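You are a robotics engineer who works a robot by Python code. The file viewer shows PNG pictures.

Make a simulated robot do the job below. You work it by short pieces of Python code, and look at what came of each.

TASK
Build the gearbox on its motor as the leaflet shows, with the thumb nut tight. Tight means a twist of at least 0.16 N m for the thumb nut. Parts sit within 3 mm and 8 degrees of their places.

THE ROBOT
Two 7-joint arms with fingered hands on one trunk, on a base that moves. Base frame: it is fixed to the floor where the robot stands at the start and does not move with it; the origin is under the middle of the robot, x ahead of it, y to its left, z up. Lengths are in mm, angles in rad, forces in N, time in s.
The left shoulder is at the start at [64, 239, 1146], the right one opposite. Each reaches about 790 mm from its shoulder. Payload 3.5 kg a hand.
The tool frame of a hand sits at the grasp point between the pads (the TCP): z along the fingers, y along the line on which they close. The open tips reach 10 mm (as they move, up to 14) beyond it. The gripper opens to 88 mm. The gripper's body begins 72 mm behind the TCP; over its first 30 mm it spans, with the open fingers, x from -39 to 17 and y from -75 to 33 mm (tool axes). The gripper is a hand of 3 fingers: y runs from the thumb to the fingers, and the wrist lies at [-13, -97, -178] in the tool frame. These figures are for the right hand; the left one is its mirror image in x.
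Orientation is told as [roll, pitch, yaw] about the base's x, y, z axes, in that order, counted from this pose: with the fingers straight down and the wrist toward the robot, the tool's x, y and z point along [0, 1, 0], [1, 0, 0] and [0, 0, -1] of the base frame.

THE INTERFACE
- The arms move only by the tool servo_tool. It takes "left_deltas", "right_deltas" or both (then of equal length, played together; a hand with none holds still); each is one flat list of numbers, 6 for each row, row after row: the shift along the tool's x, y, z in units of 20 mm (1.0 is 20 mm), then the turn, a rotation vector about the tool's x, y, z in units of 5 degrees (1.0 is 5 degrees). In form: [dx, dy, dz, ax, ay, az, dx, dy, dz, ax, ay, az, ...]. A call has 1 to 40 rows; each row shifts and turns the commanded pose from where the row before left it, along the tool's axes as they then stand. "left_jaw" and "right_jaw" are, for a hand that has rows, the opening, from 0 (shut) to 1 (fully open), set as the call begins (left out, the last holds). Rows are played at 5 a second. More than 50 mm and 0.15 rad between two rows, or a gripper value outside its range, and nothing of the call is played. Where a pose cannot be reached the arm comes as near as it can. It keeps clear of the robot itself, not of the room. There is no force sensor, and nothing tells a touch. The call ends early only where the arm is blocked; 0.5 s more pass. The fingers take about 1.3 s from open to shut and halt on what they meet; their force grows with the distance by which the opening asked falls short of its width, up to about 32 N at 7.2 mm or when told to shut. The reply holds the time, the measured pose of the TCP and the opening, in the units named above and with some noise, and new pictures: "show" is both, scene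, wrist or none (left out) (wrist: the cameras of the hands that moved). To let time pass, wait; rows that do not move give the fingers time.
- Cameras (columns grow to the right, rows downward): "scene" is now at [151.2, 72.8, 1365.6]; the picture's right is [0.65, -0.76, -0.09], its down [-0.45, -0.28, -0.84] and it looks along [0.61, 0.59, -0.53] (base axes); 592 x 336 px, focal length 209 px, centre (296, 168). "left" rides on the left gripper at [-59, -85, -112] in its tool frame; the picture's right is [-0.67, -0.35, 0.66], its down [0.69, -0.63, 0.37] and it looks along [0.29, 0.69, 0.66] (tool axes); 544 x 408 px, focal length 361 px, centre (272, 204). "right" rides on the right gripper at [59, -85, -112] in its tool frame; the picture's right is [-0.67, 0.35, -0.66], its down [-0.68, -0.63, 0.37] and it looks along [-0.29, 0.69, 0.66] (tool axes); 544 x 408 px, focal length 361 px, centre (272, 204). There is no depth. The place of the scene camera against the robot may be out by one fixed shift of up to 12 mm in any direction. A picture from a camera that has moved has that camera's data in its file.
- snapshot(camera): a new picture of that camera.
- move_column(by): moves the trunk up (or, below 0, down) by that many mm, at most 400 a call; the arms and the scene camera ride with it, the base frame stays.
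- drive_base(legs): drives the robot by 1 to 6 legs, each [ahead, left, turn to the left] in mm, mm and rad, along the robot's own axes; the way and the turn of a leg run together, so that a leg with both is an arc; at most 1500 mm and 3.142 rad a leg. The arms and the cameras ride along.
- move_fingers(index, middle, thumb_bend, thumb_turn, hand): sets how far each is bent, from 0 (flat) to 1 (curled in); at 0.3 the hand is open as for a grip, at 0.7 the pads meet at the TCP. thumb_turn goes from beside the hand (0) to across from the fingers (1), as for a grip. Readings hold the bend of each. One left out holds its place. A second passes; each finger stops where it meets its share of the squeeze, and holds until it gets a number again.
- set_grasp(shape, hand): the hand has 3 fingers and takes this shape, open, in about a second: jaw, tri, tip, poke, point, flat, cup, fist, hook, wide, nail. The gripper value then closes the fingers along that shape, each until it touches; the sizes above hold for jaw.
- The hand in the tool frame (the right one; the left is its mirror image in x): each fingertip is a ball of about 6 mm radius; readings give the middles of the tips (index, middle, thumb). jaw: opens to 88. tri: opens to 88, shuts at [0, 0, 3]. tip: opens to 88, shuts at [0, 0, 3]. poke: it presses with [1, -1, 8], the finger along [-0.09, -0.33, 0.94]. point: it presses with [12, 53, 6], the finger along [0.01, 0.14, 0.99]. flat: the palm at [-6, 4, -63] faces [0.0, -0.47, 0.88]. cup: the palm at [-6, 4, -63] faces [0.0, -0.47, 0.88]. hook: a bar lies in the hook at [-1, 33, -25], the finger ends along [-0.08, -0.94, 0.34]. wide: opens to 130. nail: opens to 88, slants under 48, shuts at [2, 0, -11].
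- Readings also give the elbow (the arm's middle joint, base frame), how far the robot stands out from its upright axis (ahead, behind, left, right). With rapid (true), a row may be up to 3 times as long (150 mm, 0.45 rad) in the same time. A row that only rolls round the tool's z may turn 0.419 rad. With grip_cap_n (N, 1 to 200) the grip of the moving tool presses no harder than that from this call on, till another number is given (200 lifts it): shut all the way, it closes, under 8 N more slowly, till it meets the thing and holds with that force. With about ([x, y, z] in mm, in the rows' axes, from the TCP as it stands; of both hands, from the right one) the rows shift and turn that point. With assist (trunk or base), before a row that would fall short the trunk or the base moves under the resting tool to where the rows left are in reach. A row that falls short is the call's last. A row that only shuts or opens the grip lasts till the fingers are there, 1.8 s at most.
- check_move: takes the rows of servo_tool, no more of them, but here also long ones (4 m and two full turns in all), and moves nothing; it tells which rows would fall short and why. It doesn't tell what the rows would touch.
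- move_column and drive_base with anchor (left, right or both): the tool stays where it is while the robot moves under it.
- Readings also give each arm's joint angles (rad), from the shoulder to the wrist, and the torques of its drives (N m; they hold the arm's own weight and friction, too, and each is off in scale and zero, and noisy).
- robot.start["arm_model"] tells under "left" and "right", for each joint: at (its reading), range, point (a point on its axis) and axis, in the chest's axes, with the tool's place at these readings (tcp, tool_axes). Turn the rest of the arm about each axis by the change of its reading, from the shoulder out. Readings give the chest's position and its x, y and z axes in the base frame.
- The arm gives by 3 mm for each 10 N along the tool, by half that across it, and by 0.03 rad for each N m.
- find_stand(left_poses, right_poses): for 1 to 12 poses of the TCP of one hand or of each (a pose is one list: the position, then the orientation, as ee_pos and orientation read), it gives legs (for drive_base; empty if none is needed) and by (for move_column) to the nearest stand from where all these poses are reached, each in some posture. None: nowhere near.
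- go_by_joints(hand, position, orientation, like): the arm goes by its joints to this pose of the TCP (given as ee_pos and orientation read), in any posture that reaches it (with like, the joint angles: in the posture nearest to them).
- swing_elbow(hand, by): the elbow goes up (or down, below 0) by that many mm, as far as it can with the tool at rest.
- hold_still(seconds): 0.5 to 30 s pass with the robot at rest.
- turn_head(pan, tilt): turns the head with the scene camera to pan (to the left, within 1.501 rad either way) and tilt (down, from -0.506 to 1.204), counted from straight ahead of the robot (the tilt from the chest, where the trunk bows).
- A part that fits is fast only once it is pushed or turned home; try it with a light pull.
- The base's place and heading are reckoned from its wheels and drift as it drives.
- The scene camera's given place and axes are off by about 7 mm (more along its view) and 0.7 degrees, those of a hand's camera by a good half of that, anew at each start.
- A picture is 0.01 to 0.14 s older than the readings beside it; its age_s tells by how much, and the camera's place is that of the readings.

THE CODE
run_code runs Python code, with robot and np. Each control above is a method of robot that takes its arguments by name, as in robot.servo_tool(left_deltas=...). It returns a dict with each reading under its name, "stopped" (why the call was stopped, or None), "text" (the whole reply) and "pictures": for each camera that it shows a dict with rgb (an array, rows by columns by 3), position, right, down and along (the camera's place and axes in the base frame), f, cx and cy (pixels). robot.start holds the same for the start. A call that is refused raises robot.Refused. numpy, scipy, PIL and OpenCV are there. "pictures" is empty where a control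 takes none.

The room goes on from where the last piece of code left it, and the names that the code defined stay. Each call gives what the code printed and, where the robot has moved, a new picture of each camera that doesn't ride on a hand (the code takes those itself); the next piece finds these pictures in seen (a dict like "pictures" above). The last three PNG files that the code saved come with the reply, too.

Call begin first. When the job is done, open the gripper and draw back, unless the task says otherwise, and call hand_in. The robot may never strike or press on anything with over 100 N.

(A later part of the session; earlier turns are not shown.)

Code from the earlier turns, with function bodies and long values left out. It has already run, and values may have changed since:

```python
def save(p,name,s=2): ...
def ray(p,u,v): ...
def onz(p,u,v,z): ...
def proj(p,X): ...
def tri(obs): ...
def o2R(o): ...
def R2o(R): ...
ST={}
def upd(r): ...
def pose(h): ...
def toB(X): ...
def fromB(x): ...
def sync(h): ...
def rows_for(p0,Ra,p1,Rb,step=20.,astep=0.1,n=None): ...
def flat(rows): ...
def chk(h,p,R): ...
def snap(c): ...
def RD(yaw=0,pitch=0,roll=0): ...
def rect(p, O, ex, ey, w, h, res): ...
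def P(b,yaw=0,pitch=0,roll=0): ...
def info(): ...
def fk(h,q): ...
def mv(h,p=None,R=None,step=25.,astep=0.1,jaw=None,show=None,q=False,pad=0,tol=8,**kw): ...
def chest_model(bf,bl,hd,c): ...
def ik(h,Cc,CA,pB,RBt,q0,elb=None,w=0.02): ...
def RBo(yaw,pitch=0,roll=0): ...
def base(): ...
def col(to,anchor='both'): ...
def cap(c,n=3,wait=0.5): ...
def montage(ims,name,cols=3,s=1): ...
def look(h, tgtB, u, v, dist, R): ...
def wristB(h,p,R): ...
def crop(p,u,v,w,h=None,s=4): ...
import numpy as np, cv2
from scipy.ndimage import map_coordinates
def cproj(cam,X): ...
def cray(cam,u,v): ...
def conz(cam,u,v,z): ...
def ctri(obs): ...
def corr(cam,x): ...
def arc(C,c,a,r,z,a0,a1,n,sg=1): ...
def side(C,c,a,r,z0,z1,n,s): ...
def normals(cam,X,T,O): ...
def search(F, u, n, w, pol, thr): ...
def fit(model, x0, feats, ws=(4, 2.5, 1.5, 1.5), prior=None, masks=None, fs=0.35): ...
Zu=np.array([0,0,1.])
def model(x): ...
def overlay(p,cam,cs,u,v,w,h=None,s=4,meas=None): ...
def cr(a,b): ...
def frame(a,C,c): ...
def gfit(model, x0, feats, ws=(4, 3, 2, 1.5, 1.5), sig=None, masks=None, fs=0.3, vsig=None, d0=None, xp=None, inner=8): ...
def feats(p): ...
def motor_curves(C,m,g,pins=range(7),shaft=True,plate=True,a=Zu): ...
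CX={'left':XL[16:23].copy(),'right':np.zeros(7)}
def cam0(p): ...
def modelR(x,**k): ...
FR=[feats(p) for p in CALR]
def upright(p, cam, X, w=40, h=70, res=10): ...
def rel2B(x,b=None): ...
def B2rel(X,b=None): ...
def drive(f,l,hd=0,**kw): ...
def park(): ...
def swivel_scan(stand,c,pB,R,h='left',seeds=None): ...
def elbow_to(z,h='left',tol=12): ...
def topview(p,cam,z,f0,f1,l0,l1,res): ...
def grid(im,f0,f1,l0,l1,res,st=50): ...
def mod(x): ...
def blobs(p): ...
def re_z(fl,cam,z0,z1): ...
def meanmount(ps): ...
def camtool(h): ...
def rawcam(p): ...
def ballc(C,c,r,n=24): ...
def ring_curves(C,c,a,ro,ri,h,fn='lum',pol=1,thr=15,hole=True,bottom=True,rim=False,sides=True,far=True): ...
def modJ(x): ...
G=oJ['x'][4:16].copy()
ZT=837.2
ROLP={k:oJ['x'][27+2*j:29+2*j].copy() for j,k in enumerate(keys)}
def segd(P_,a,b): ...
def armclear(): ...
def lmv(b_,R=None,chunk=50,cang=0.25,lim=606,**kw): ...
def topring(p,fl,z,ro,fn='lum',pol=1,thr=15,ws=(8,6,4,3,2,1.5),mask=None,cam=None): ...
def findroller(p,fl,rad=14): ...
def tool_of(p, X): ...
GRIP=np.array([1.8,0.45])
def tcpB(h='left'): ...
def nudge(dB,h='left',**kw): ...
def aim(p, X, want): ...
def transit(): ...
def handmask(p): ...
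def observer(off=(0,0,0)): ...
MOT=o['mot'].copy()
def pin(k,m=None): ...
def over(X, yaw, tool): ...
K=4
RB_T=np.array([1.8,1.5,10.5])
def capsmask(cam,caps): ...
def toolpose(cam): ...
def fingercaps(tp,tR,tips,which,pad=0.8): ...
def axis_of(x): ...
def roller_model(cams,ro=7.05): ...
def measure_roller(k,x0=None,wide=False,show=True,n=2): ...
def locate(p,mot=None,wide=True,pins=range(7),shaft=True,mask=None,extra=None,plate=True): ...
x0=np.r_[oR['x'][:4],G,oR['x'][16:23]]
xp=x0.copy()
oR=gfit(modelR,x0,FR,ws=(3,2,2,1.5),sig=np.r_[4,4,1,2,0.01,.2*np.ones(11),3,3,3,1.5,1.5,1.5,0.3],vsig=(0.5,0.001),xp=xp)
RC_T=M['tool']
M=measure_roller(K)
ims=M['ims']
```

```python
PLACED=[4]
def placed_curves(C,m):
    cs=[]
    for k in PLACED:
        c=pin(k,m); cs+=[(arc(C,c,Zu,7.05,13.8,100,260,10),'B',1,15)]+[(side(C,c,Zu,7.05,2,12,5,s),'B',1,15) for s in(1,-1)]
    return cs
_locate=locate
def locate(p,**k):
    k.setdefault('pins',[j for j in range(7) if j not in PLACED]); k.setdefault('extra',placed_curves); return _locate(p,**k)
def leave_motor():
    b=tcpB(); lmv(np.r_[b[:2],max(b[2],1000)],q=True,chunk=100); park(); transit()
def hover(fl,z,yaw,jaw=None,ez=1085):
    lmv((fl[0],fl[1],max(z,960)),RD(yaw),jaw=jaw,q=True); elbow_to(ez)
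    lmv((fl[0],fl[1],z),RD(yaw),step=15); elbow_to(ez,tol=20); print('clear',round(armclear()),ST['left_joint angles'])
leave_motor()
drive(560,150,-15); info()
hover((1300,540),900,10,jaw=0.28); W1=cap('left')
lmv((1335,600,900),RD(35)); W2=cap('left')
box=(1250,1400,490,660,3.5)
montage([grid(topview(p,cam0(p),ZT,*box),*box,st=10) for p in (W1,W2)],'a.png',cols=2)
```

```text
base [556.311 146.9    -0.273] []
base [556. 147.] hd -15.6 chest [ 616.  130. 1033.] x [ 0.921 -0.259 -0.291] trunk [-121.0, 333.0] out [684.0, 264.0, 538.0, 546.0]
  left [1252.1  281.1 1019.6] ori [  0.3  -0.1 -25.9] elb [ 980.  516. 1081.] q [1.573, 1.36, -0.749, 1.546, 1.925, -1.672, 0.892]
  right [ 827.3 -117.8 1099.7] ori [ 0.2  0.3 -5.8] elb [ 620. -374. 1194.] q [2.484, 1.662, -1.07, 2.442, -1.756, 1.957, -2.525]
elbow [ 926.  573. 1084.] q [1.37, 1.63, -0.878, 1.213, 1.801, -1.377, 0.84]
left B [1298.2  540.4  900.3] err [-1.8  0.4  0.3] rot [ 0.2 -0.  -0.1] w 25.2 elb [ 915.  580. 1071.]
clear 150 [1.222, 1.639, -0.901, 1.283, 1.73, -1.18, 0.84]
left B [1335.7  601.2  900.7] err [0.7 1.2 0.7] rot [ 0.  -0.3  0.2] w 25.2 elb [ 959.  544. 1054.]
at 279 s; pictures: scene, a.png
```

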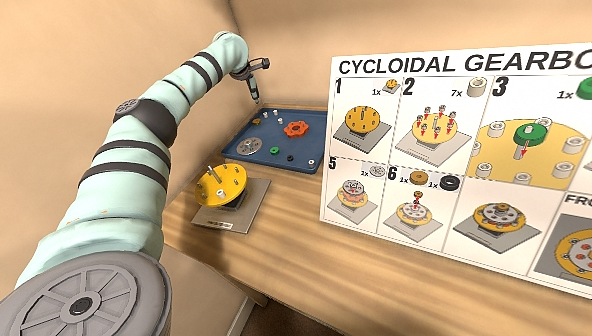

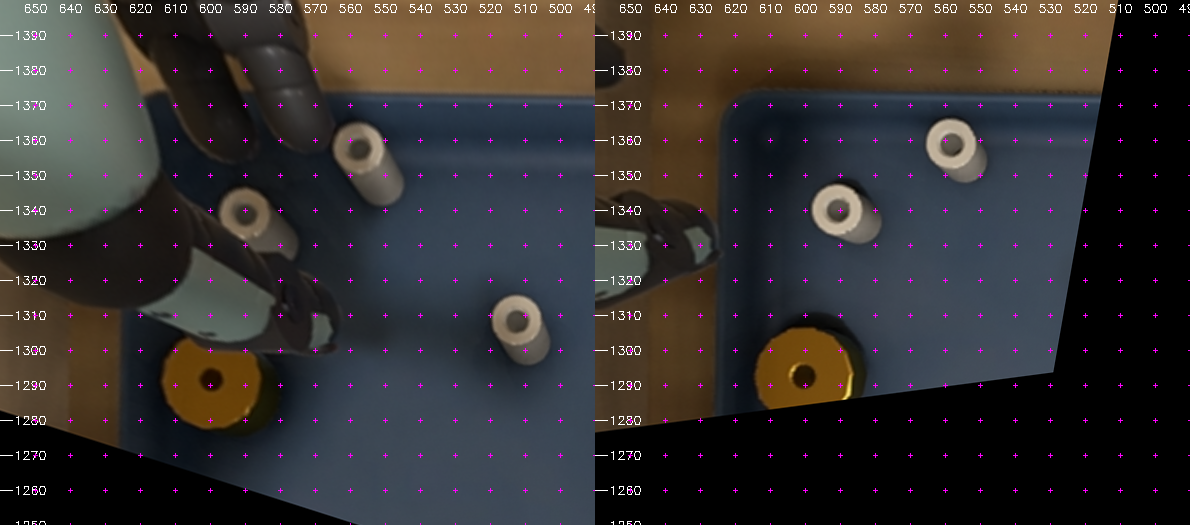

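```python
def pick_roller(fl,yaw,want=GRIP,jaw=0.28,ez=1080,top=-1.8,capn=12,stop=False):
    R=RD(yaw); ims=[]
    hover(over(np.r_[fl,0],yaw,np.r_[want,0])[:2],868,yaw,jaw=jaw,ez=ez)
    p=cap('left'); o=findroller(p,fl,12); assert o['cc']>0.6,o['cc']
    d,t=aim(p,np.r_[o['x'][:2],ZT],want); nudge(d+[0,0,-(t[2]-17)],step=5,q=True)
    for zt in (12.5,12.5,12.5,12.5):
        p=cap('left'); o=findroller(p,o['x'][:2],5); d,t=aim(p,np.r_[o['x'][:2],ZT],want); print(o['x'].round(2),o['q'],t.round(1))
        if np.linalg.norm(d)<0.9 and t[2]<14: break
        nudge(0.8*d+[0,0,-(t[2]-zt)],step=3,q=True)
    ims.append(o['im'])
    if stop: return o,p
    assert np.linalg.norm(d)<1.8
    nudge(0.6*d+[0,0,-(t[2]-top)],step=3,q=True); p0=cap('left',2)
    o=findroller(p0,o['x'][:2],4); print('down',o['x'].round(2),tool_of(p0,np.r_[o['x'][:2],ZT]).round(1))
    mv('left',jaw=0.0,grip_cap_n=capn,pad=2,q=True)
    nudge([0,0,35],step=6); p2=cap('left',2); print(ST['left_fingertips'])
    ims+=[crop(p,280,270,110,110,4) for p in (p0,p2)]; montage(ims,'a.png',cols=3,s=0.8)
pick_roller((1308.3,512.3),5)
```

```text
left B [1307.8  511.6  868. ] err [-0.2  1.1  0. ] rot [ 0.2 -0.2  0.2] w 25.2 elb [ 927.  578. 1056.]
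elbow [ 927.  571. 1078.] q [1.393, 1.611, -1.208, 1.299, 1.73, -1.004, 0.785]
clear 141 [1.393, 1.611, -1.208, 1.299, 1.73, -1.004, 0.785]
[1309.38  513.43    7.11] [(32, 0.12)] [ 2.5  0.5 16.2]
[1308.69  512.86    7.08] [(35, 0.09)] [ 1.2 -0.4 11.8]
[1309.83  512.66    7.08] [(37, 0.09)] [ 1.9  0.7 13. ]
down [1309.04  512.75    7.2 ] [ 2.8  0.8 -1.5]
left B [1308.4  510.1  868.7] err [-0.7 -0.8 -2.4] rot [-0.1  0.2  0.1] w 8.2 elb [ 925.  572. 1076.]
[[-5.6, 9.1, 1.7], [8.5, 11.2, 3.5], [-0.2, -8.5, 1.8]]
at 296 s; pictures: scene, a.png
```

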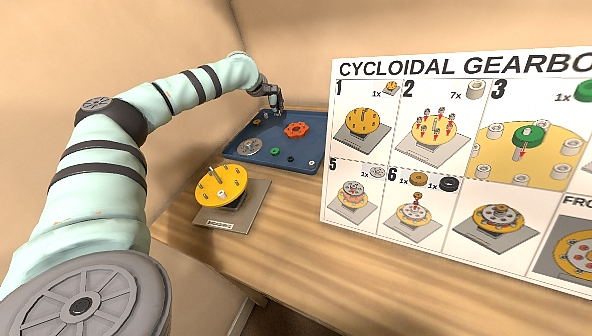

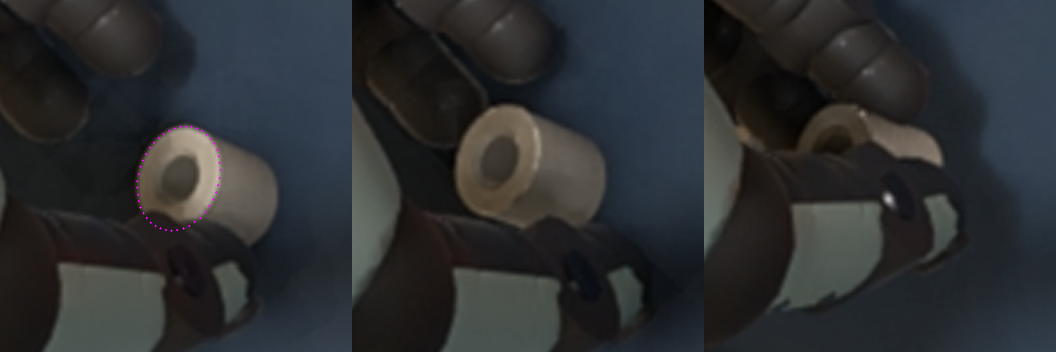

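```python
pA=cap('left')
nudge([0,0,-34.5],step=5,q=True); pB=cap('left')
mv('left',jaw=0.28,pad=4,q=True); pC=cap('left')
o=findroller(pC,(1309,513),6); print(o['x'],o['q'],tool_of(pC,np.r_[o['x'][:2],ZT]))
montage([crop(p,280,270,90,90,5) for p in (pA,pB,pC)],'a.png',cols=3)
```

```text
[1311.024  515.557    7.162] [(42, 0.07)] [ 4.378  2.893 -0.772]
at 301 s; pictures: scene, a.png
```

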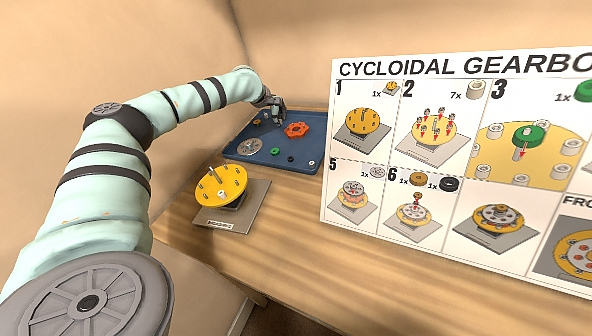

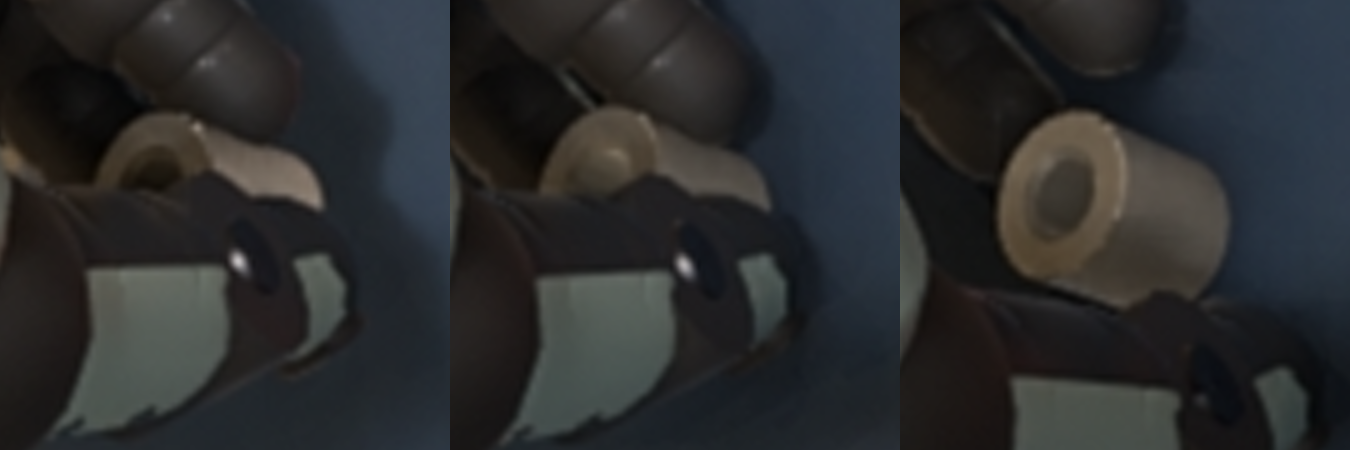

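```python
GRIP=np.array([1.0,0.8])
def finish_pick(fl,want=None,top=-1.8,capn=12,ims=[]):
    want=GRIP if want is None else want
    for i in range(5):
        p0=cap('left',2); o=findroller(p0,fl,5); fl=o['x'][:2]; d,t=aim(p0,np.r_[fl,ZT],want); print('down',o['x'].round(2),t.round(1))
        if abs(t[0]-want[0])<0.6 and abs(t[1]-want[1])<1.0 and abs(t[2]-top)<1.0: break
        nudge(0.8*d+[0,0,-0.7*(t[2]-top)],step=2,q=True)
    mv('left',jaw=0.0,grip_cap_n=capn,pad=2,q=True)
    nudge([0,0,35],step=6); p2=cap('left',2); print(ST['left_fingertips'])
    montage(ims+[o['im'],crop(p2,280,270,110,110,4)],'a.png',cols=3,s=0.8)
def pick_roller(fl,yaw,want=None,jaw=0.28,ez=1080,top=-1.8,capn=12,stop=False):
    want=GRIP if want is None else want
    hover(over(np.r_[fl,0],yaw,np.r_[want,0])[:2],868,yaw,jaw=jaw,ez=ez)
    p=cap('left'); o=findroller(p,fl,12); assert o['cc']>0.6,o['cc']
    d,t=aim(p,np.r_[o['x'][:2],ZT],want); nudge(d+[0,0,-(t[2]-17)],step=5,q=True)
    for zt in (12.5,12.5,12.5,12.5):
        p=cap('left',2); o=findroller(p,o['x'][:2],5); d,t=aim(p,np.r_[o['x'][:2],ZT],want); print(o['x'].round(2),o['q'],t.round(1))
        if np.linalg.norm(d)<0.9 and t[2]<14: break
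        nudge(0.8*d+[0,0,-(t[2]-zt)],step=3,q=True)
    if stop: return o,p
    assert np.linalg.norm(d)<1.8
    nudge(0.6*d+[0,0,-(t[2]-top)],step=3,q=True)
    finish_pick(o['x'][:2],want,top,capn,[o['im']])
finish_pick(o['x'][:2])
```

```text
down [1311.    515.53    7.15] [ 4.4  2.9 -0.8]
down [1310.85  515.88    7.18] [ 2.8  0.9 -2.6]
down [1310.21  516.01    7.17] [ 1.   0.6 -1.4]
left B [1310.9  513.6  870.4] err [ 0.5 -1.5 -1.1] rot [-0.1  0.2 -0. ] w 5.3 elb [ 929.  573. 1074.]
[[-5.2, 9.6, 3.2], [8.7, 6.7, 3.9], [-0.7, -9.9, 2.1]]
at 307 s; pictures: scene, a.png
```

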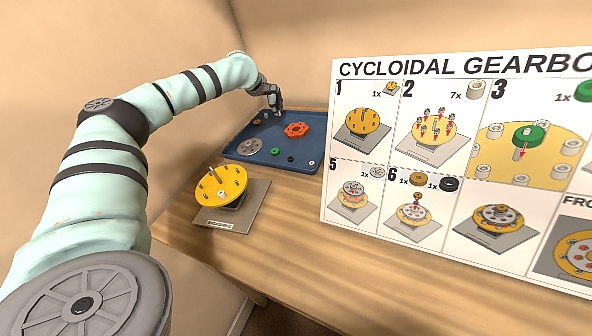

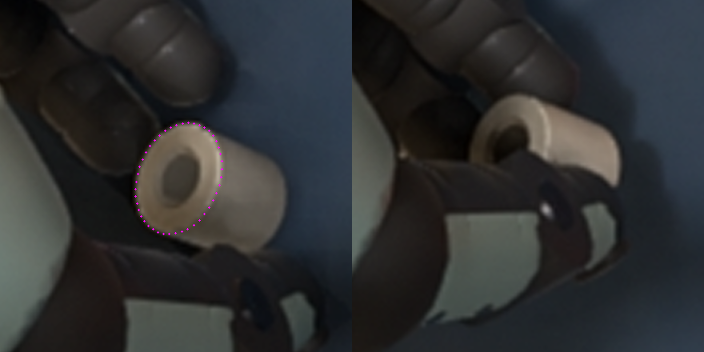

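```python
def go(f,l,hd,rl=None,z=1020):
    b=tcpB(); bt=np.array([f,l,np.radians(hd)]); b0=base()
    if b[2]<960: lmv(np.r_[b[:2],960],step=15,q=True,chunk=100)
    if rl is None:
        rl=280
        while min(rel2B([620,rl,0],bb)[1] for bb in(b0,bt))<350: rl+=10
    lmv(rel2B([620,rl,z]),RD(np.degrees(b0[2])-10),q=True); elbow_to(1090,tol=20)
    e=B2rel(toB(ST['left_elbow'])); el=[rel2B(e,b0+(bt-b0)*t)[1] for t in np.linspace(0,1,5)]
    assert max(el)<605,el
    drive(f,l,hd)
def to_motor():
    global MOT
    go(458,38,15)
    lmv((MOT[0]-40,MOT[1]+25,1000),RD(-10),q=True)
    p=cap('left',2); o=locate(p); print('motor',o['mot'],o['q']); assert o['q'][0][0]>120 and o['q'][0][1]<0.25
    MOT=o['mot'].copy()
def approach_roller(k,yaw,off=(0,0,0)):
    global RC_T
    lmv(over(pin(k)+[0,0,72],yaw,RB_T),RD(yaw),q=True)
    observer(off)
    lmv(over(pin(k)+[0,0,24],yaw,RB_T),RD(yaw),step=8)
    RC_T=(np.array([1.,1.5,4.8]),np.array([0,0,-1.]))
    M=measure_roller(k); RC_T=M['tool']; M=measure_roller(k); RC_T=M['tool']; montage(M['ims'],'a.png',cols=2); return M
to_motor(); K=1; M=approach_roller(K,-15)
```

```text
elbow [ 942.  553. 1093.] q [1.559, 1.539, -0.82, 1.487, 2.044, -1.546, 0.658]
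base [461.983  35.523   0.272] []
motor [977.409 490.087 894.967  20.872] [(233, 0.14)]
right B [983.3 375.8 942.5] err [ 0.9  0.7 -0.5] rot [-0.2 -0.1 -0.2] w 0.0 elb [ 925.  -59. 1081.]
left B [987.8 532.5 928.4] err [-1.1  1.6 -1.1] rot [0.1 0.3 0. ] w 5.7 elb [ 615.  579. 1046.]
bottom-pin [-0.8  -0.39 21.83] tilt [1.7 1.1] h 13.78 sd [0.18 0.08 0.14 1.95 1.2  0.13] [(33, 0.19), (28, 0.2)] [(187, 0.14)] [(199, 0.13)] tool [0.42 1.58 5.52]
bottom-pin [-0.9  -0.28 21.92] tilt [ 1.1 -0.4] h 13.74 sd [0.18 0.08 0.14 1.86 1.18 0.13] [(32, 0.18), (24, 0.13)] [(187, 0.14)] [(197, 0.13)] tool [0.3  1.44 5.45]
at 329 s; pictures: scene, a.png
```

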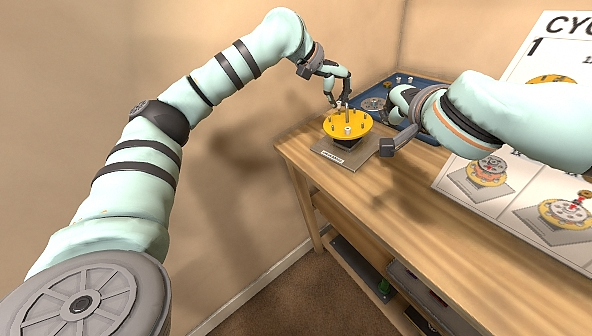

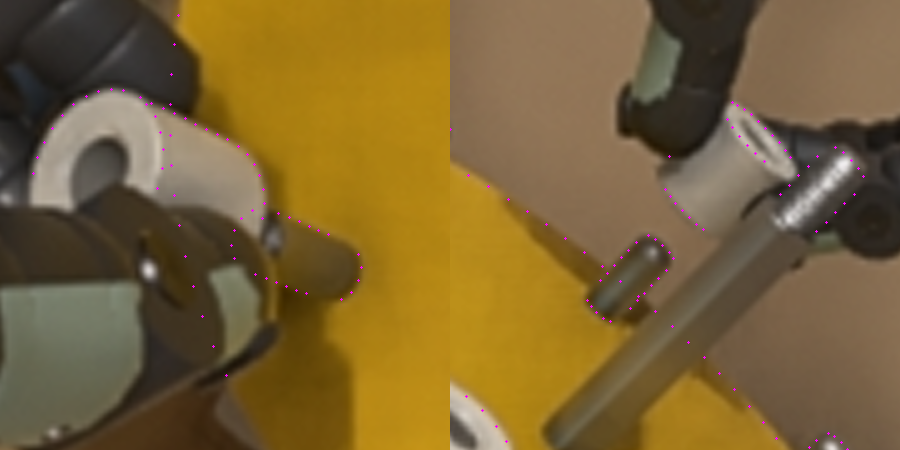

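```python
_mr=measure_roller
def insert_roller(k,M):
    global RC_T
    t0=M['tool'][0].copy()
    def meas():
        import io,contextlib
        with contextlib.redirect_stdout(io.StringIO()): m=measure_roller(k)
        print(' e',m['e'].round(2),'tilt',np.degrees(m['a'][:2]).round(1),'tool',m['tool'][0].round(1)); return m
    for i in range(7):
        e=M['e']
        if np.hypot(*e[:2])<0.55 and e[2]<16.8: break
        g=0.9 if i==0 else 0.6
        nudge([-g*e[0],-g*e[1],0.9*(15.6-e[2])],step=3,q=True); M=meas()
    e=M['e']; assert np.hypot(*e[:2])<0.9
    for zt in (10.8,5.5,0.7):
        e=M['e']; nudge([-0.4*e[0],-0.4*e[1],zt-e[2]],step=2,q=True); M=meas()
        if M['e'][2]>zt+1.6 or np.linalg.norm(M['tool'][0]-t0)>1.3 or np.hypot(*M['e'][:2])>1.3:
            montage(M['ims'],'a.png',cols=2); print('CHECK'); return M
    ims=M['ims']
    mv('left',jaw=0.27,pad=4,q=True); nudge([0,0,62],step=10,q=True); PLACED.append(k)
    pl=cap('left',2); pr=cap('right',2,wait=0)
    for p in(pl,pr):
        u,v=cproj(cam0(p),pin(k)+[0,0,7]); ims.append(crop(p,u,v,90,90,5))
    montage(ims,'a.png',cols=4,s=0.7); print('placed',PLACED)
M=insert_roller(K,M)
```

```text
e [-0.88 -0.38 15.9 ] tilt [0.7 0.2] tool [-0.1  1.4  5.6]
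 e [-0.64  0.05 16.  ] tilt [1.  0.4] tool [-0.1  1.3  5.6]
 e [-0.56  0.11 15.94] tilt [0.9 0.3] tool [-0.1  1.4  5.6]
 e [-0.03 -0.79 14.94] tilt [0.8 0.3] tool [-0.1  1.4  5.6]
 e [-0.34  0.33 14.88] tilt [0.8 0.3] tool [-0.1  1.4  5.7]
 e [ 0.72  0.66 12.25] tilt [-1.  -0.6] tool [-0.2  1.4  5.3]
 e [ 0.44 -0.03  4.5 ] tilt [-0.7 -0. ] tool [0.1 1.6 5.5]
 e [ 0.05 -0.2   1.18] tilt [-0.4 -0. ] tool [0.  1.5 5.4]
placed [4, 1]
at 343 s; pictures: scene, a.png
```

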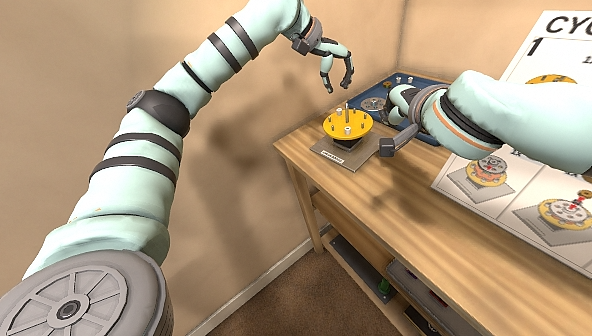

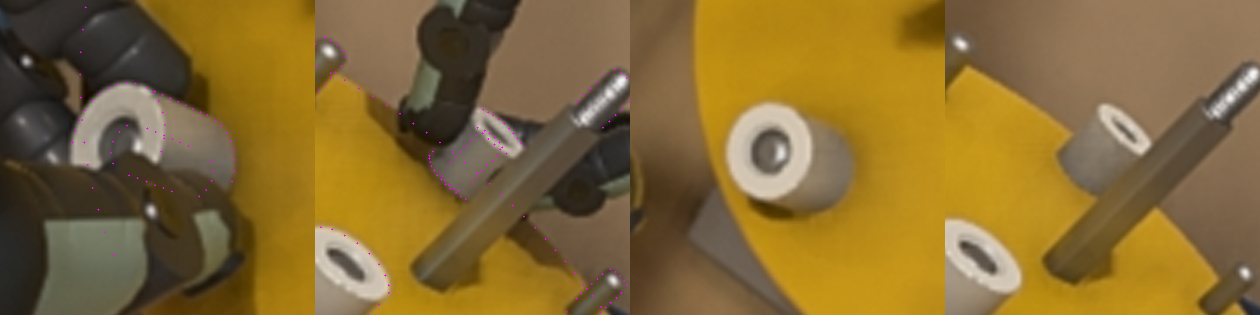

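```python
def leave_motor():
    b=tcpB(); lmv(np.r_[b[:2],max(b[2],1000)],q=True,chunk=100); park()
leave_motor(); go(575,155,-15)
pick_roller((1339.5,590.5),25,ez=1070)
```

```text
base [569.826 155.055  -0.279] []
left B [1339.5  589.1  869.4] err [ 0.3 -0.1  1.4] rot [-0.1 -0.2  0.2] w 22.7 elb [ 956.  572. 1053.]
clear 123 [1.274, 1.534, -0.986, 1.073, 1.609, -1.192, 1.03]
Traceback (most recent call last):
  File "code67", line 5, in <module>
    pick_roller((1339.5,590.5),25,ez=1070)
    ~~~~~~~~~~~^^^^^^^^^^^^^^^^^^^^^^^^^^^
  File "code64", line 15, in pick_roller
    p=cap('left'); o=findroller(p,fl,12); assert o['cc']>0.6,o['cc']
                                                 ^^^^^^^^^^^
AssertionError: 0.44673726
at 362 s; pictures: scene
```

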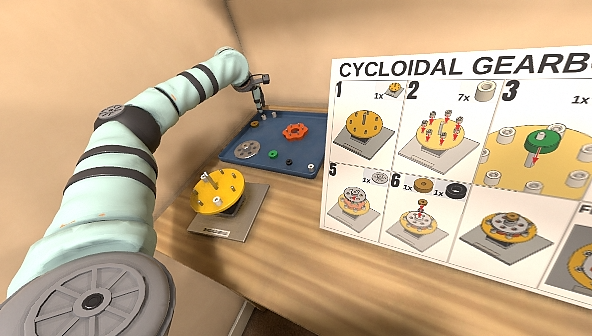

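```python
p=cap('left'); box=(1270,1390,540,650,3.7)
montage([p['rgb'],grid(topview(p,cam0(p),ZT,*box),*box,st=10)],'a.png',cols=2,s=1.3)
```

```text
at 363 s; pictures: scene, a.png
```

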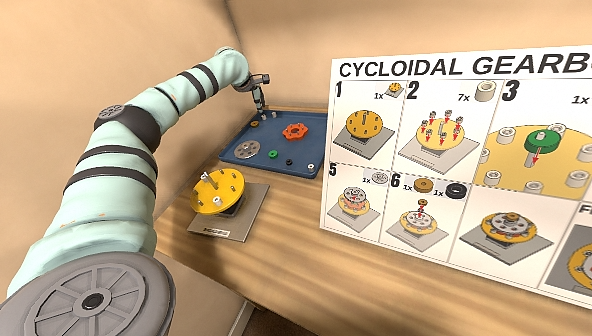

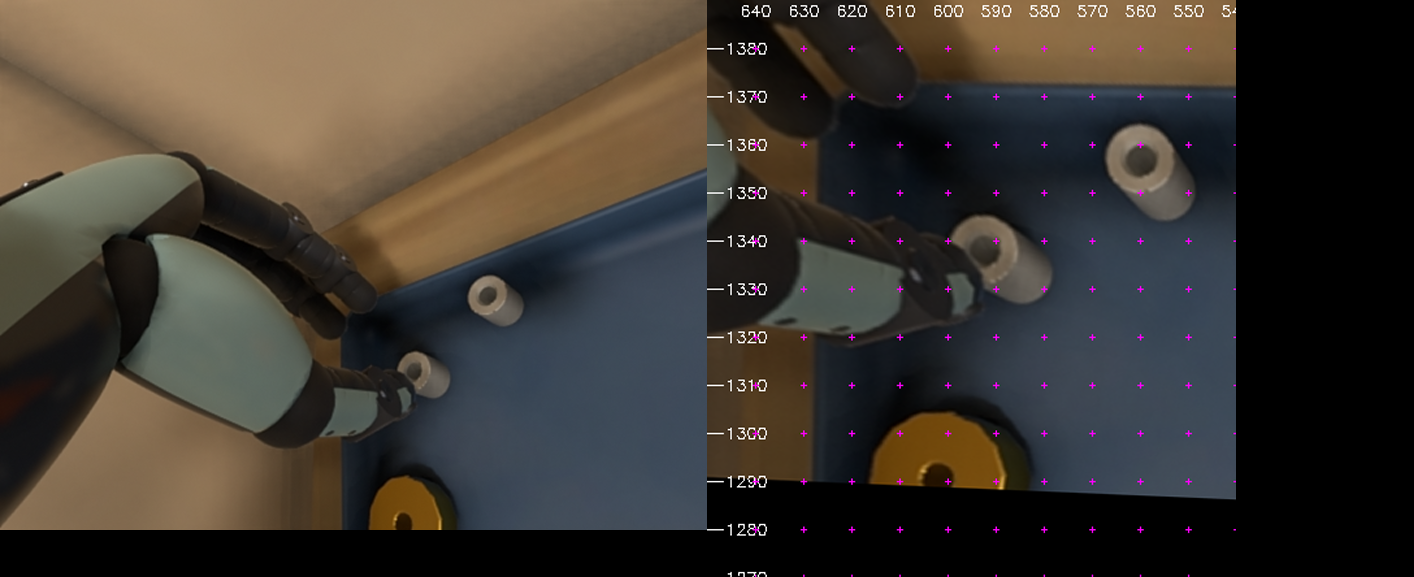

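```python
def findroller(p,fl,rad=14):
    cam=cam0(p); F=feats(p); F['R']=p['imf'][...,0].astype(np.float32)
    def curves(x,h=13.7):
        c=np.r_[x[:2],ZT-h]; C=cam[0]
        return [(arc(C,c,Zu,x[2],h,90,270,24),'R',1,15),(arc(C,c,Zu,x[2],h,-75,75,18),'rgb',0,15),(arc(C,c,Zu,6.85,0.2,-70,70,12),'R',1,20)]+[(side(C,c,Zu,6.95,2,h-2,7,s),'R',1,20) for s in(1,-1)]
    cs=curves(np.r_[fl,7.08]); sil=[cs[i][0] for i in(0,2,3,4)]; X=np.vstack([c[0] for c in sil]); n=np.vstack([normals(cam,*c)[1] for c in sil])
    g=np.arange(-rad,rad+.1,0.5); d=np.stack(np.meshgrid(g,g,[0.],indexing='ij'),-1).reshape(-1,1,3)
    U=cproj(cam,X[None]+d); Rr=cv2.GaussianBlur(F['R'],(0,0),0.7); S=lambda Q:map_coordinates(Rr,[Q[...,1],Q[...,0]],order=1,mode='nearest')
    sc=np.clip(S(U-1.5*n)-S(U+1.5*n),-20,45).mean(1)/45; k=sc.argmax()
    m=lambda x:[(cam,curves(x))]
    o=gfit(m,np.r_[np.array(fl)+d[k,0,:2],7.08],[F],ws=(2,1.5,1.5),sig=[5,5,0.15]); o['cc']=sc[k]
    u,v=cproj(cam,np.r_[o['x'][:2],ZT]); o['im']=overlay(p,cam,curves(o['x']),u,v,110,110,4); return o
o=findroller(p,(1339.5,590.5),12); print(o['x'],o['cc'],o['q'])
o2=findroller(p,(1358,558),12); print(o2['x'],o2['cc'],o2['q']); ROLP['F']=o2['x'][:2].copy()
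pick_roller(o['x'][:2],25,ez=1070,jaw=0.32)
```

```text
[1337.962  592.468    7.168] 0.6817801 [(49, 0.19)]
[1356.866  559.901    7.111] 0.9528828 [(68, 0.14)]
left B [1340.   591.   868.5] err [ 2.3 -0.2  0.5] rot [-0.2 -0.3  0.2] w 25.1 elb [ 954.  572. 1050.]
clear 122 [1.248, 1.529, -0.944, 1.072, 1.6, -1.204, 1.026]
[1338.77  592.61    7.13] [(56, 0.19)] [ 0.5  0.4 16.3]
[1338.19  592.49    7.13] [(58, 0.14)] [ 0.8  0.9 12.4]
down [1339.46  591.76    7.11] [ 0.3  2.1 -1.2]
down [1340.08  591.92    7.12] [ 0.3  1.8 -1.5]
down [1341.36  592.68    7.08] [-0.1  2.5 -1.9]
down [1343.68  591.83    7.09] [ 0.6  3.  -1.2]
down [1345.3   592.73    7.11] [ 0.4  2.1 -1.9]
left B [1343.5  590.1  870. ] err [ 0.6 -0.6  0.7] rot [-0.1 -0.3  0.1] w 2.0 elb [ 959.  569. 1046.]
[[-5.3, 3.5, 3.4], [8.8, 9.9, 5.4], [-0.4, -7.7, 3.0]]
at 381 s; pictures: scene, a.png
```

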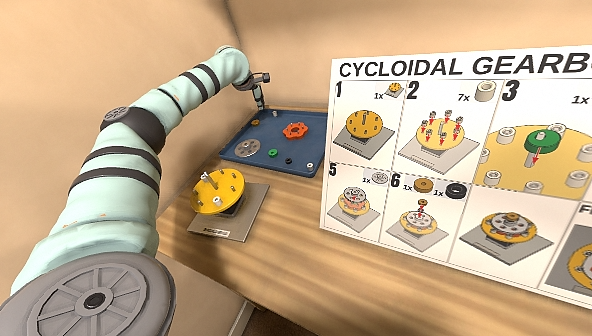

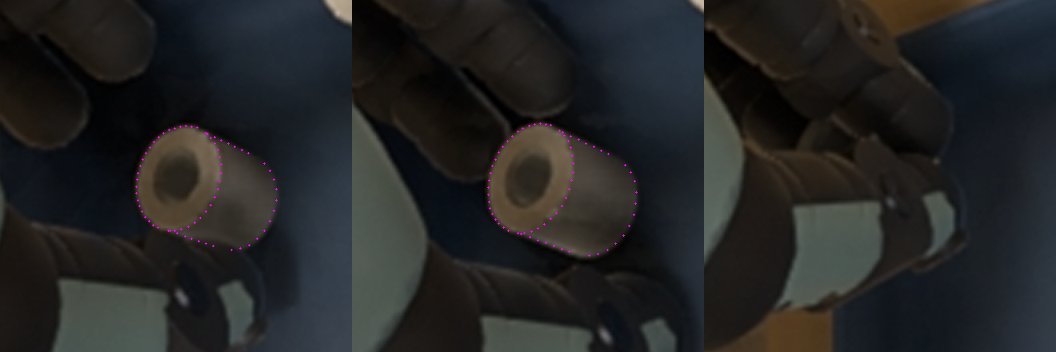

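```python
p=cap('left'); box=(1270,1400,520,650,3.7)
br=lambda im,g=1.8:(255*(im/255.)**(1/g)).astype(np.uint8)
o2=findroller(p,ROLP['F'],14); print(o2['x'],o2['cc'],ROLP['F'])
montage([br(crop(p,280,265,100,100,4.8)),br(grid(topview(p,cam0(p),ZT,*box),*box,st=10),1.3)],'a.png',cols=2,s=1.2)
```

```text
[1363.477  559.845    7.103] 0.96111876 [1356.866  559.901]
at 381 s; pictures: scene, a.png
```

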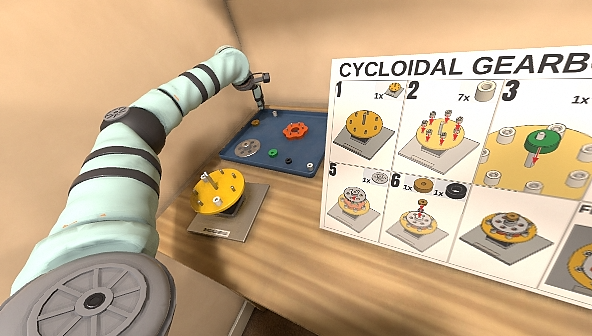

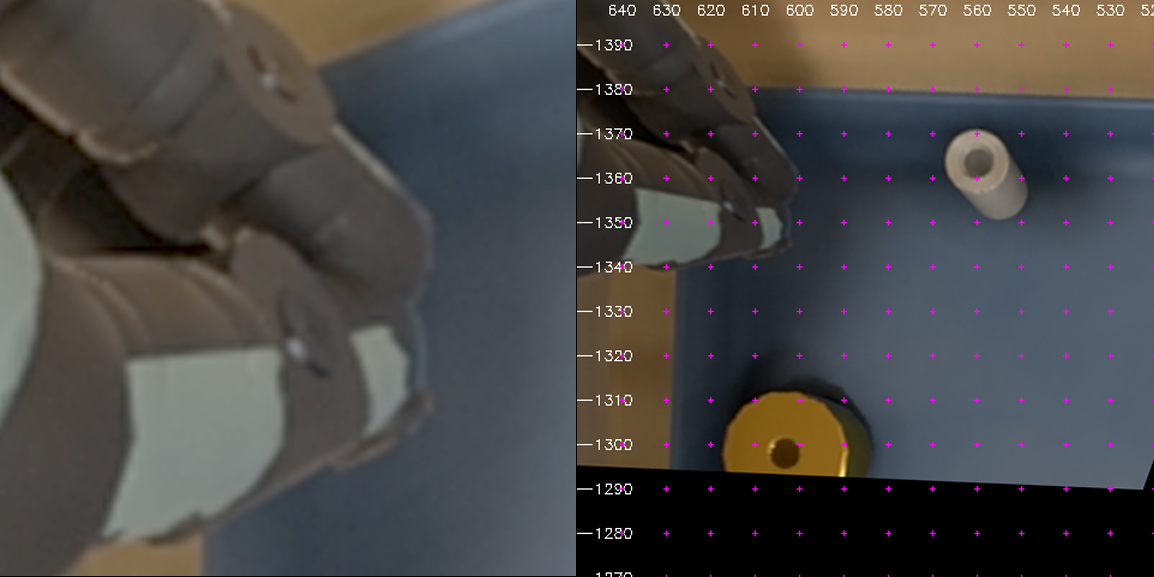

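```python
print(ST['left_gripper_width'],ST['left_fingertips'],ST['left_bend'])
s=cap('scene',4); print(ST['left_gripper_width'],ST['left_fingertips'],ST['left_bend'])
p=cap('left')
montage([crop(s,270,125,120,90,7),br(cv2.resize(p['rgb'],None,fx=1.5,fy=1.5),1.5)],'a.png',cols=2)
```

```text
1.6 [[-5.0, -1.4, 1.9], [10.2, 9.3, 4.3], [0.4, -5.5, 2.2]] [0.72, 0.66, 0.68, 1.0]
1.7 [[-5.0, -1.4, 1.9], [9.5, 8.6, 4.4], [-0.1, -7.1, 1.5]] [0.72, 0.66, 0.68, 1.0]
at 382 s; pictures: scene, a.png
```

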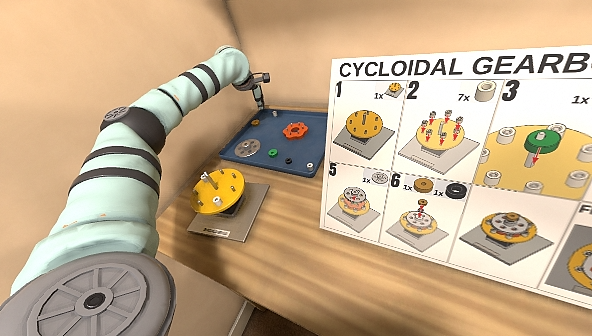

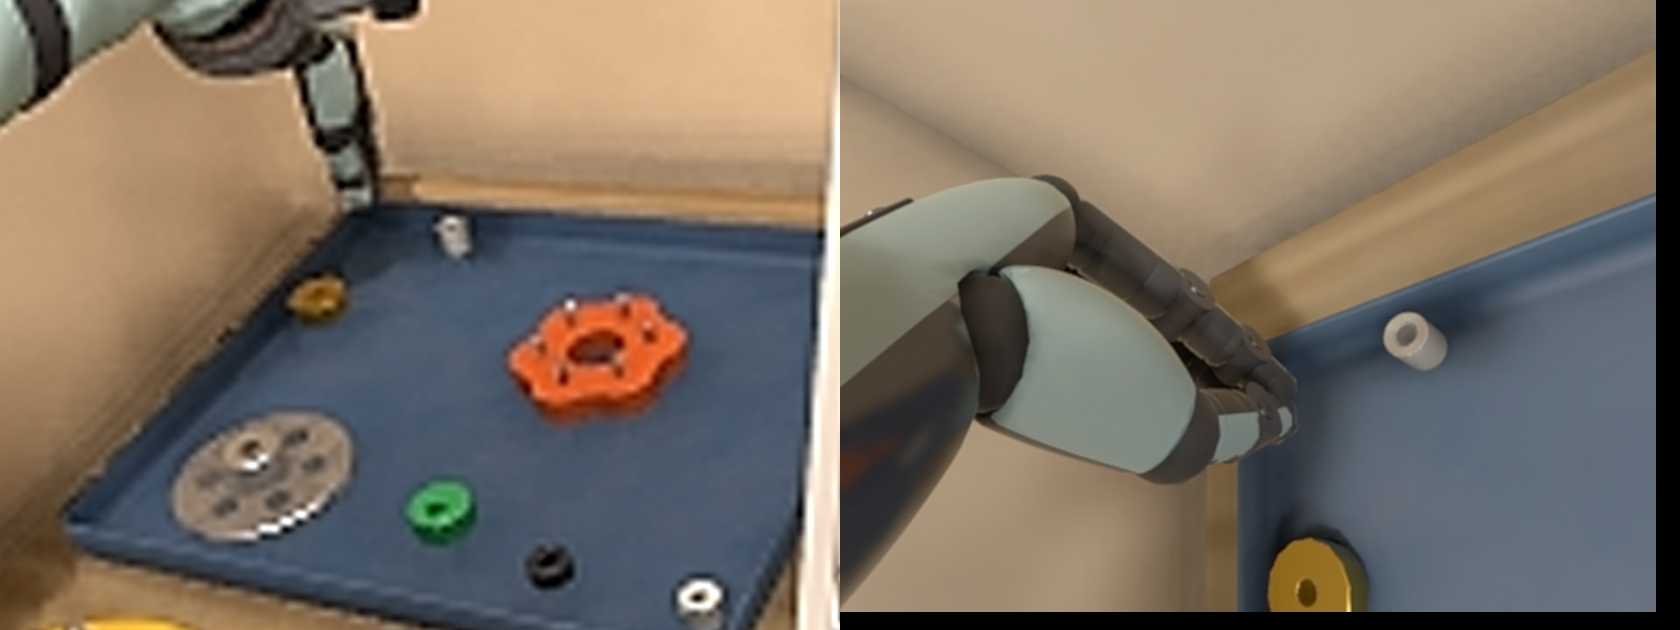

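```python
b=tcpB(); z0=b[2]-35
mv('left',fromB([1318,545,z0+8]),step=12); print(ST['left_fingertips'])
mv('left',fromB([1318,545,z0+0.5]),step=3); print(ST['left_fingertips'])
p0=cap('left',2,wait=0)
mv('left',jaw=0.2,pad=3,q=True); mv('left',jaw=0.4,pad=3,q=True); p1=cap('left',2)
nudge([0,0,25],step=5); p2=cap('left',2)
montage([br(crop(p,280,270,130,130,3.6),1.4) for p in(p0,p1,p2)],'a.png',cols=3)
```

```text
left B [1317.9  545.1  841.7] err [-0.1  0.1 -0.6] rot [ 0.  -0.3  0.1] w 0.0 elb [ 942.  584. 1055.]
[[-5.4, -2.1, 1.7], [10.2, 7.7, 5.0], [0.5, -6.2, 2.5]]
left B [1318.3  545.3  836.9] err [0.3 0.3 2.1] rot [-0.1 -0.4  0.1] w 0.0 elb [ 944.  582. 1051.]
[[-5.4, -3.2, 1.6], [9.9, 7.6, 5.2], [0.5, -6.2, 2.5]]
left B [1319.4  545.6  860.3] err [1.4 0.6 0.5] rot [-0.1 -0.3  0.1] w 35.4 elb [ 943.  580. 1058.]
at 390 s; pictures: scene, a.png
```

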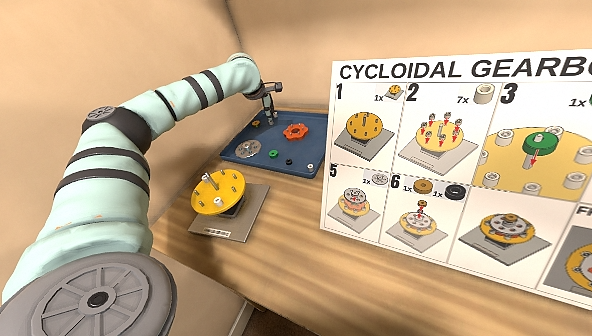

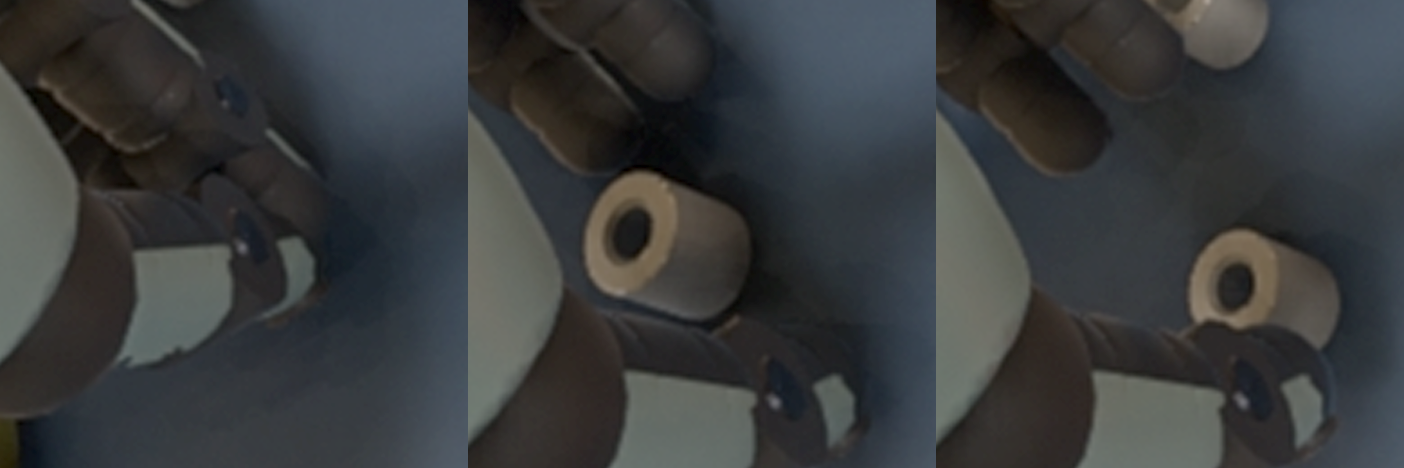

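```python
o=findroller(p2,(1314,556),14); print(o['x'],o['cc'])
nudge([0,0,35],step=8,q=True)
upd(robot.set_grasp(shape='tip',hand='left')); mv('left',jaw=0.3,pad=4,q=True); print(ST['left_fingertips'])
GRIP=np.array([-0.2,-0.3])
def finish_pick(fl,want=None,top=-1.5,capn=12,ims=[]):
    want=GRIP if want is None else want; f0=np.array(fl)
    for i in range(3):
        p0=cap('left',2); o=findroller(p0,fl,5); fl=o['x'][:2]; d,t=aim(p0,np.r_[fl,ZT],want); print('down',o['x'].round(2),t.round(1),ST['left_fingertips'])
        if np.linalg.norm(fl-f0)>2.8: montage([o['im']],'a.png'); raise RuntimeError('roller moved')
        if abs(t[0]-want[0])<0.7 and abs(t[1]-want[1])<1.5 and abs(t[2]-top)<1.1: break
        if i<2: nudge(0.8*d+[0,0,-0.7*(t[2]-top)],step=2,q=True)
    mv('left',jaw=0.0,grip_cap_n=capn,pad=2,q=True); p1=cap('left',2); print(ST['left_fingertips'])
    nudge([0,0,20],step=6); p2=cap('left',2,wait=1.5); print(ST['left_fingertips'])
    montage([br(i,1.3) for i in ims+[o['im'],crop(p1,280,270,110,110,4),crop(p2,280,270,110,110,4)]],'a.png',cols=4,s=0.8)
pick_roller(o['x'][:2],10,ez=1070,jaw=0.3,top=-1.5)
```

```text
[1318.312  553.42     7.052] 0.637476
[[0.0, 17.9, 2.7], [7.4, -2.8, -38.6], [0.2, -20.2, 2.2]]
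elbow [ 939.  585. 1072.] q [1.26, 1.595, -0.7, 1.18, 1.765, -1.426, 0.82]
left B [1319.1  553.8  865.9] err [ 0.5  0.1 -2.1] rot [ 0.3  0.1 -0. ] w 28.4 elb [ 931.  593. 1046.]
elbow [ 934.  588. 1064.] q [1.203, 1.632, -0.967, 1.272, 1.705, -1.08, 0.824]
clear 144 [1.203, 1.632, -0.967, 1.272, 1.705, -1.08, 0.824]
[1318.46  553.64    7.09] [(66, 0.15)] [ 0.1  0.7 17.7]
[1317.98  552.47    7.09] [(61, 0.12)] [-0.2 -0.5 11.6]
down [1317.63  553.65    7.16] [-0.1  0.3 -1.7] [[0.0, 17.9, 2.7], [7.4, -2.8, -38.6], [0.2, -20.2, 2.2]]
[[-0.2, 12.4, 2.7], [7.3, -3.0, -47.4], [-0.4, -9.1, 2.5]]
left B [1317.2  552.8  856.8] err [-2.2 -0.5  1.7] rot [0. 0. 0.] w 13.0 elb [ 934.  590. 1061.]
[[-0.3, 10.9, 3.2], [7.0, -2.4, -49.2], [-0.4, -9.1, 2.5]]
at 411 s; pictures: scene, a.png
```

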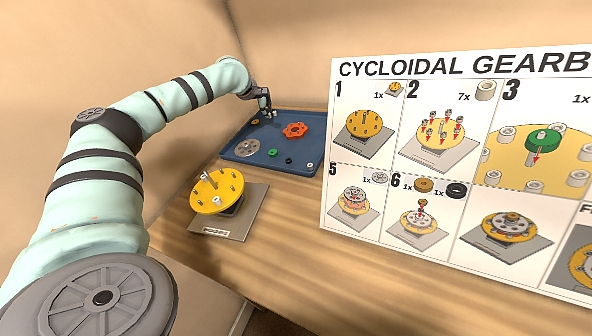

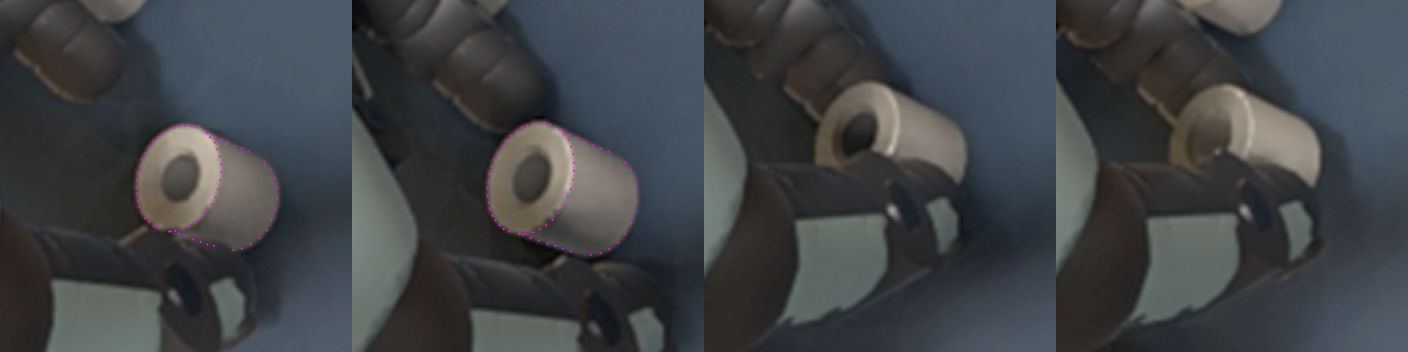

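```python
def ringtool(p,t0=(0,1.5,-1.5)):
    ct=camtool('left'); F=feats(p); F['R']=p['imf'][...,0].astype(np.float32); a=np.array([0,0,-1.])
    m=lambda x:[(ct,[(arc(ct[0],np.r_[x[:2],t0[2]],a,7.08,0,0,352,45),'rgb',0,15)])]
    mk=capsmask(ct,fingercaps(np.zeros(3),np.eye(3),ST['left_fingertips'],[2],1.0))
    o=gfit(m,t0[:2],[F],ws=(5,3,2,1.5),sig=[5,5],masks=[mk]); return o['x'].round(2),o['q']
print(ringtool(cap('left',2))); print(ringtool(cap('left',2,wait=4)))
RB_T=np.array([-0.5,2,12])
to_motor(); print(ringtool(cap('left',2,wait=0))); K=2; M=approach_roller(K,0)
```

```text
(array([0.16, 1.93]), [(24, 0.16)])
(array([0.17, 1.94]), [(24, 0.17)])
base [462.171  40.206   0.273] []
motor [977.309 490.128 894.375  20.744] [(225, 0.16)]
(array([0.43, 2.46]), [(26, 0.19)])
right B [984.4 376.3 941. ] err [ 2.1  1.2 -1.4] rot [-0.   0.2 -0.3] w 0.0 elb [ 923.  -60. 1080.]
left B [950.3 527.7 929.6] err [-0.6  0.3 -0.8] rot [-0.3  0.2 -0.1] w 12.5 elb [ 570.  591. 1073.]
bottom-pin [-1.79 -0.86 23.57] tilt [-0.4  1.6] h 13.71 sd [0.18 0.11 0.13 2.01 1.06 0.13] [(29, 0.12), (23, 0.15)] [(187, 0.17)] [(204, 0.15)] tool [-1.28  1.21  4.87]
bottom-pin [-2.05 -0.99 23.65] tilt [0.6 1.7] h 13.69 sd [0.14 0.1  0.11 1.76 0.99 0.12] [(29, 0.12), (37, 0.2)] [(187, 0.14)] [(203, 0.16)] tool [-1.35  1.07  4.89]
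at 436 s; pictures: scene, a.png
```

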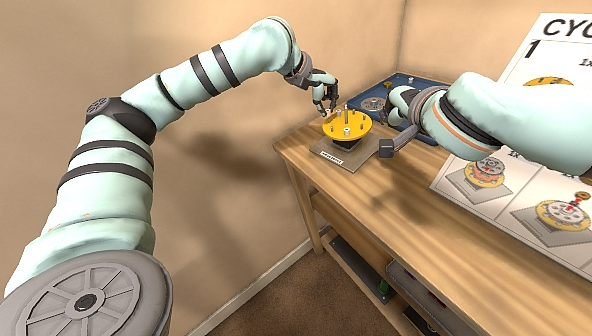

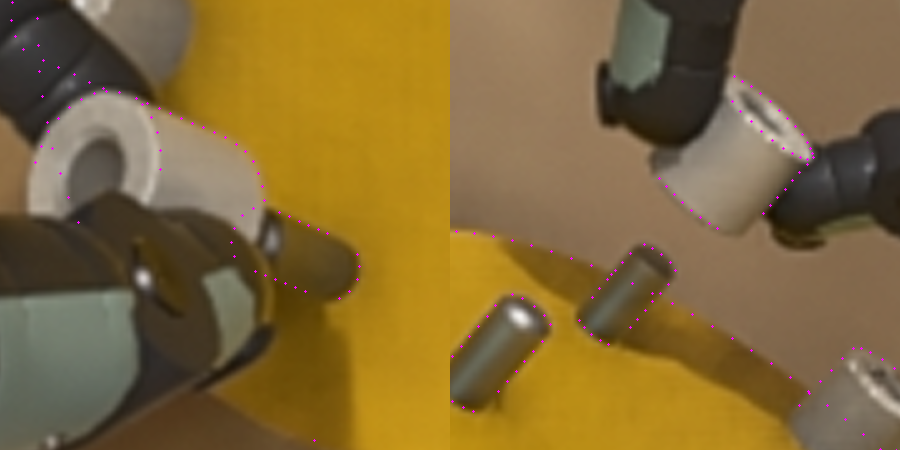

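```python
M=insert_roller(K,M)
```

```text
e [-0.6  -0.61 15.69] tilt [0.2 1.6] tool [-1.1  1.4  5.3]
 e [-0.22  0.2  15.87] tilt [-0.1  1.5] tool [-1.2  1.3  5.1]
 e [-0.18  0.53 11.62] tilt [-0.3  4. ] tool [-0.3  1.4  5. ]
 e [0.01 0.16 4.72] tilt [0.2 0.9] tool [-0.2  1.3  5.3]
 e [-0.11  0.34  0.98] tilt [ 0.9 -0.5] tool [0.  1.2 5.1]
CHECK
at 442 s; pictures: scene, a.png
```

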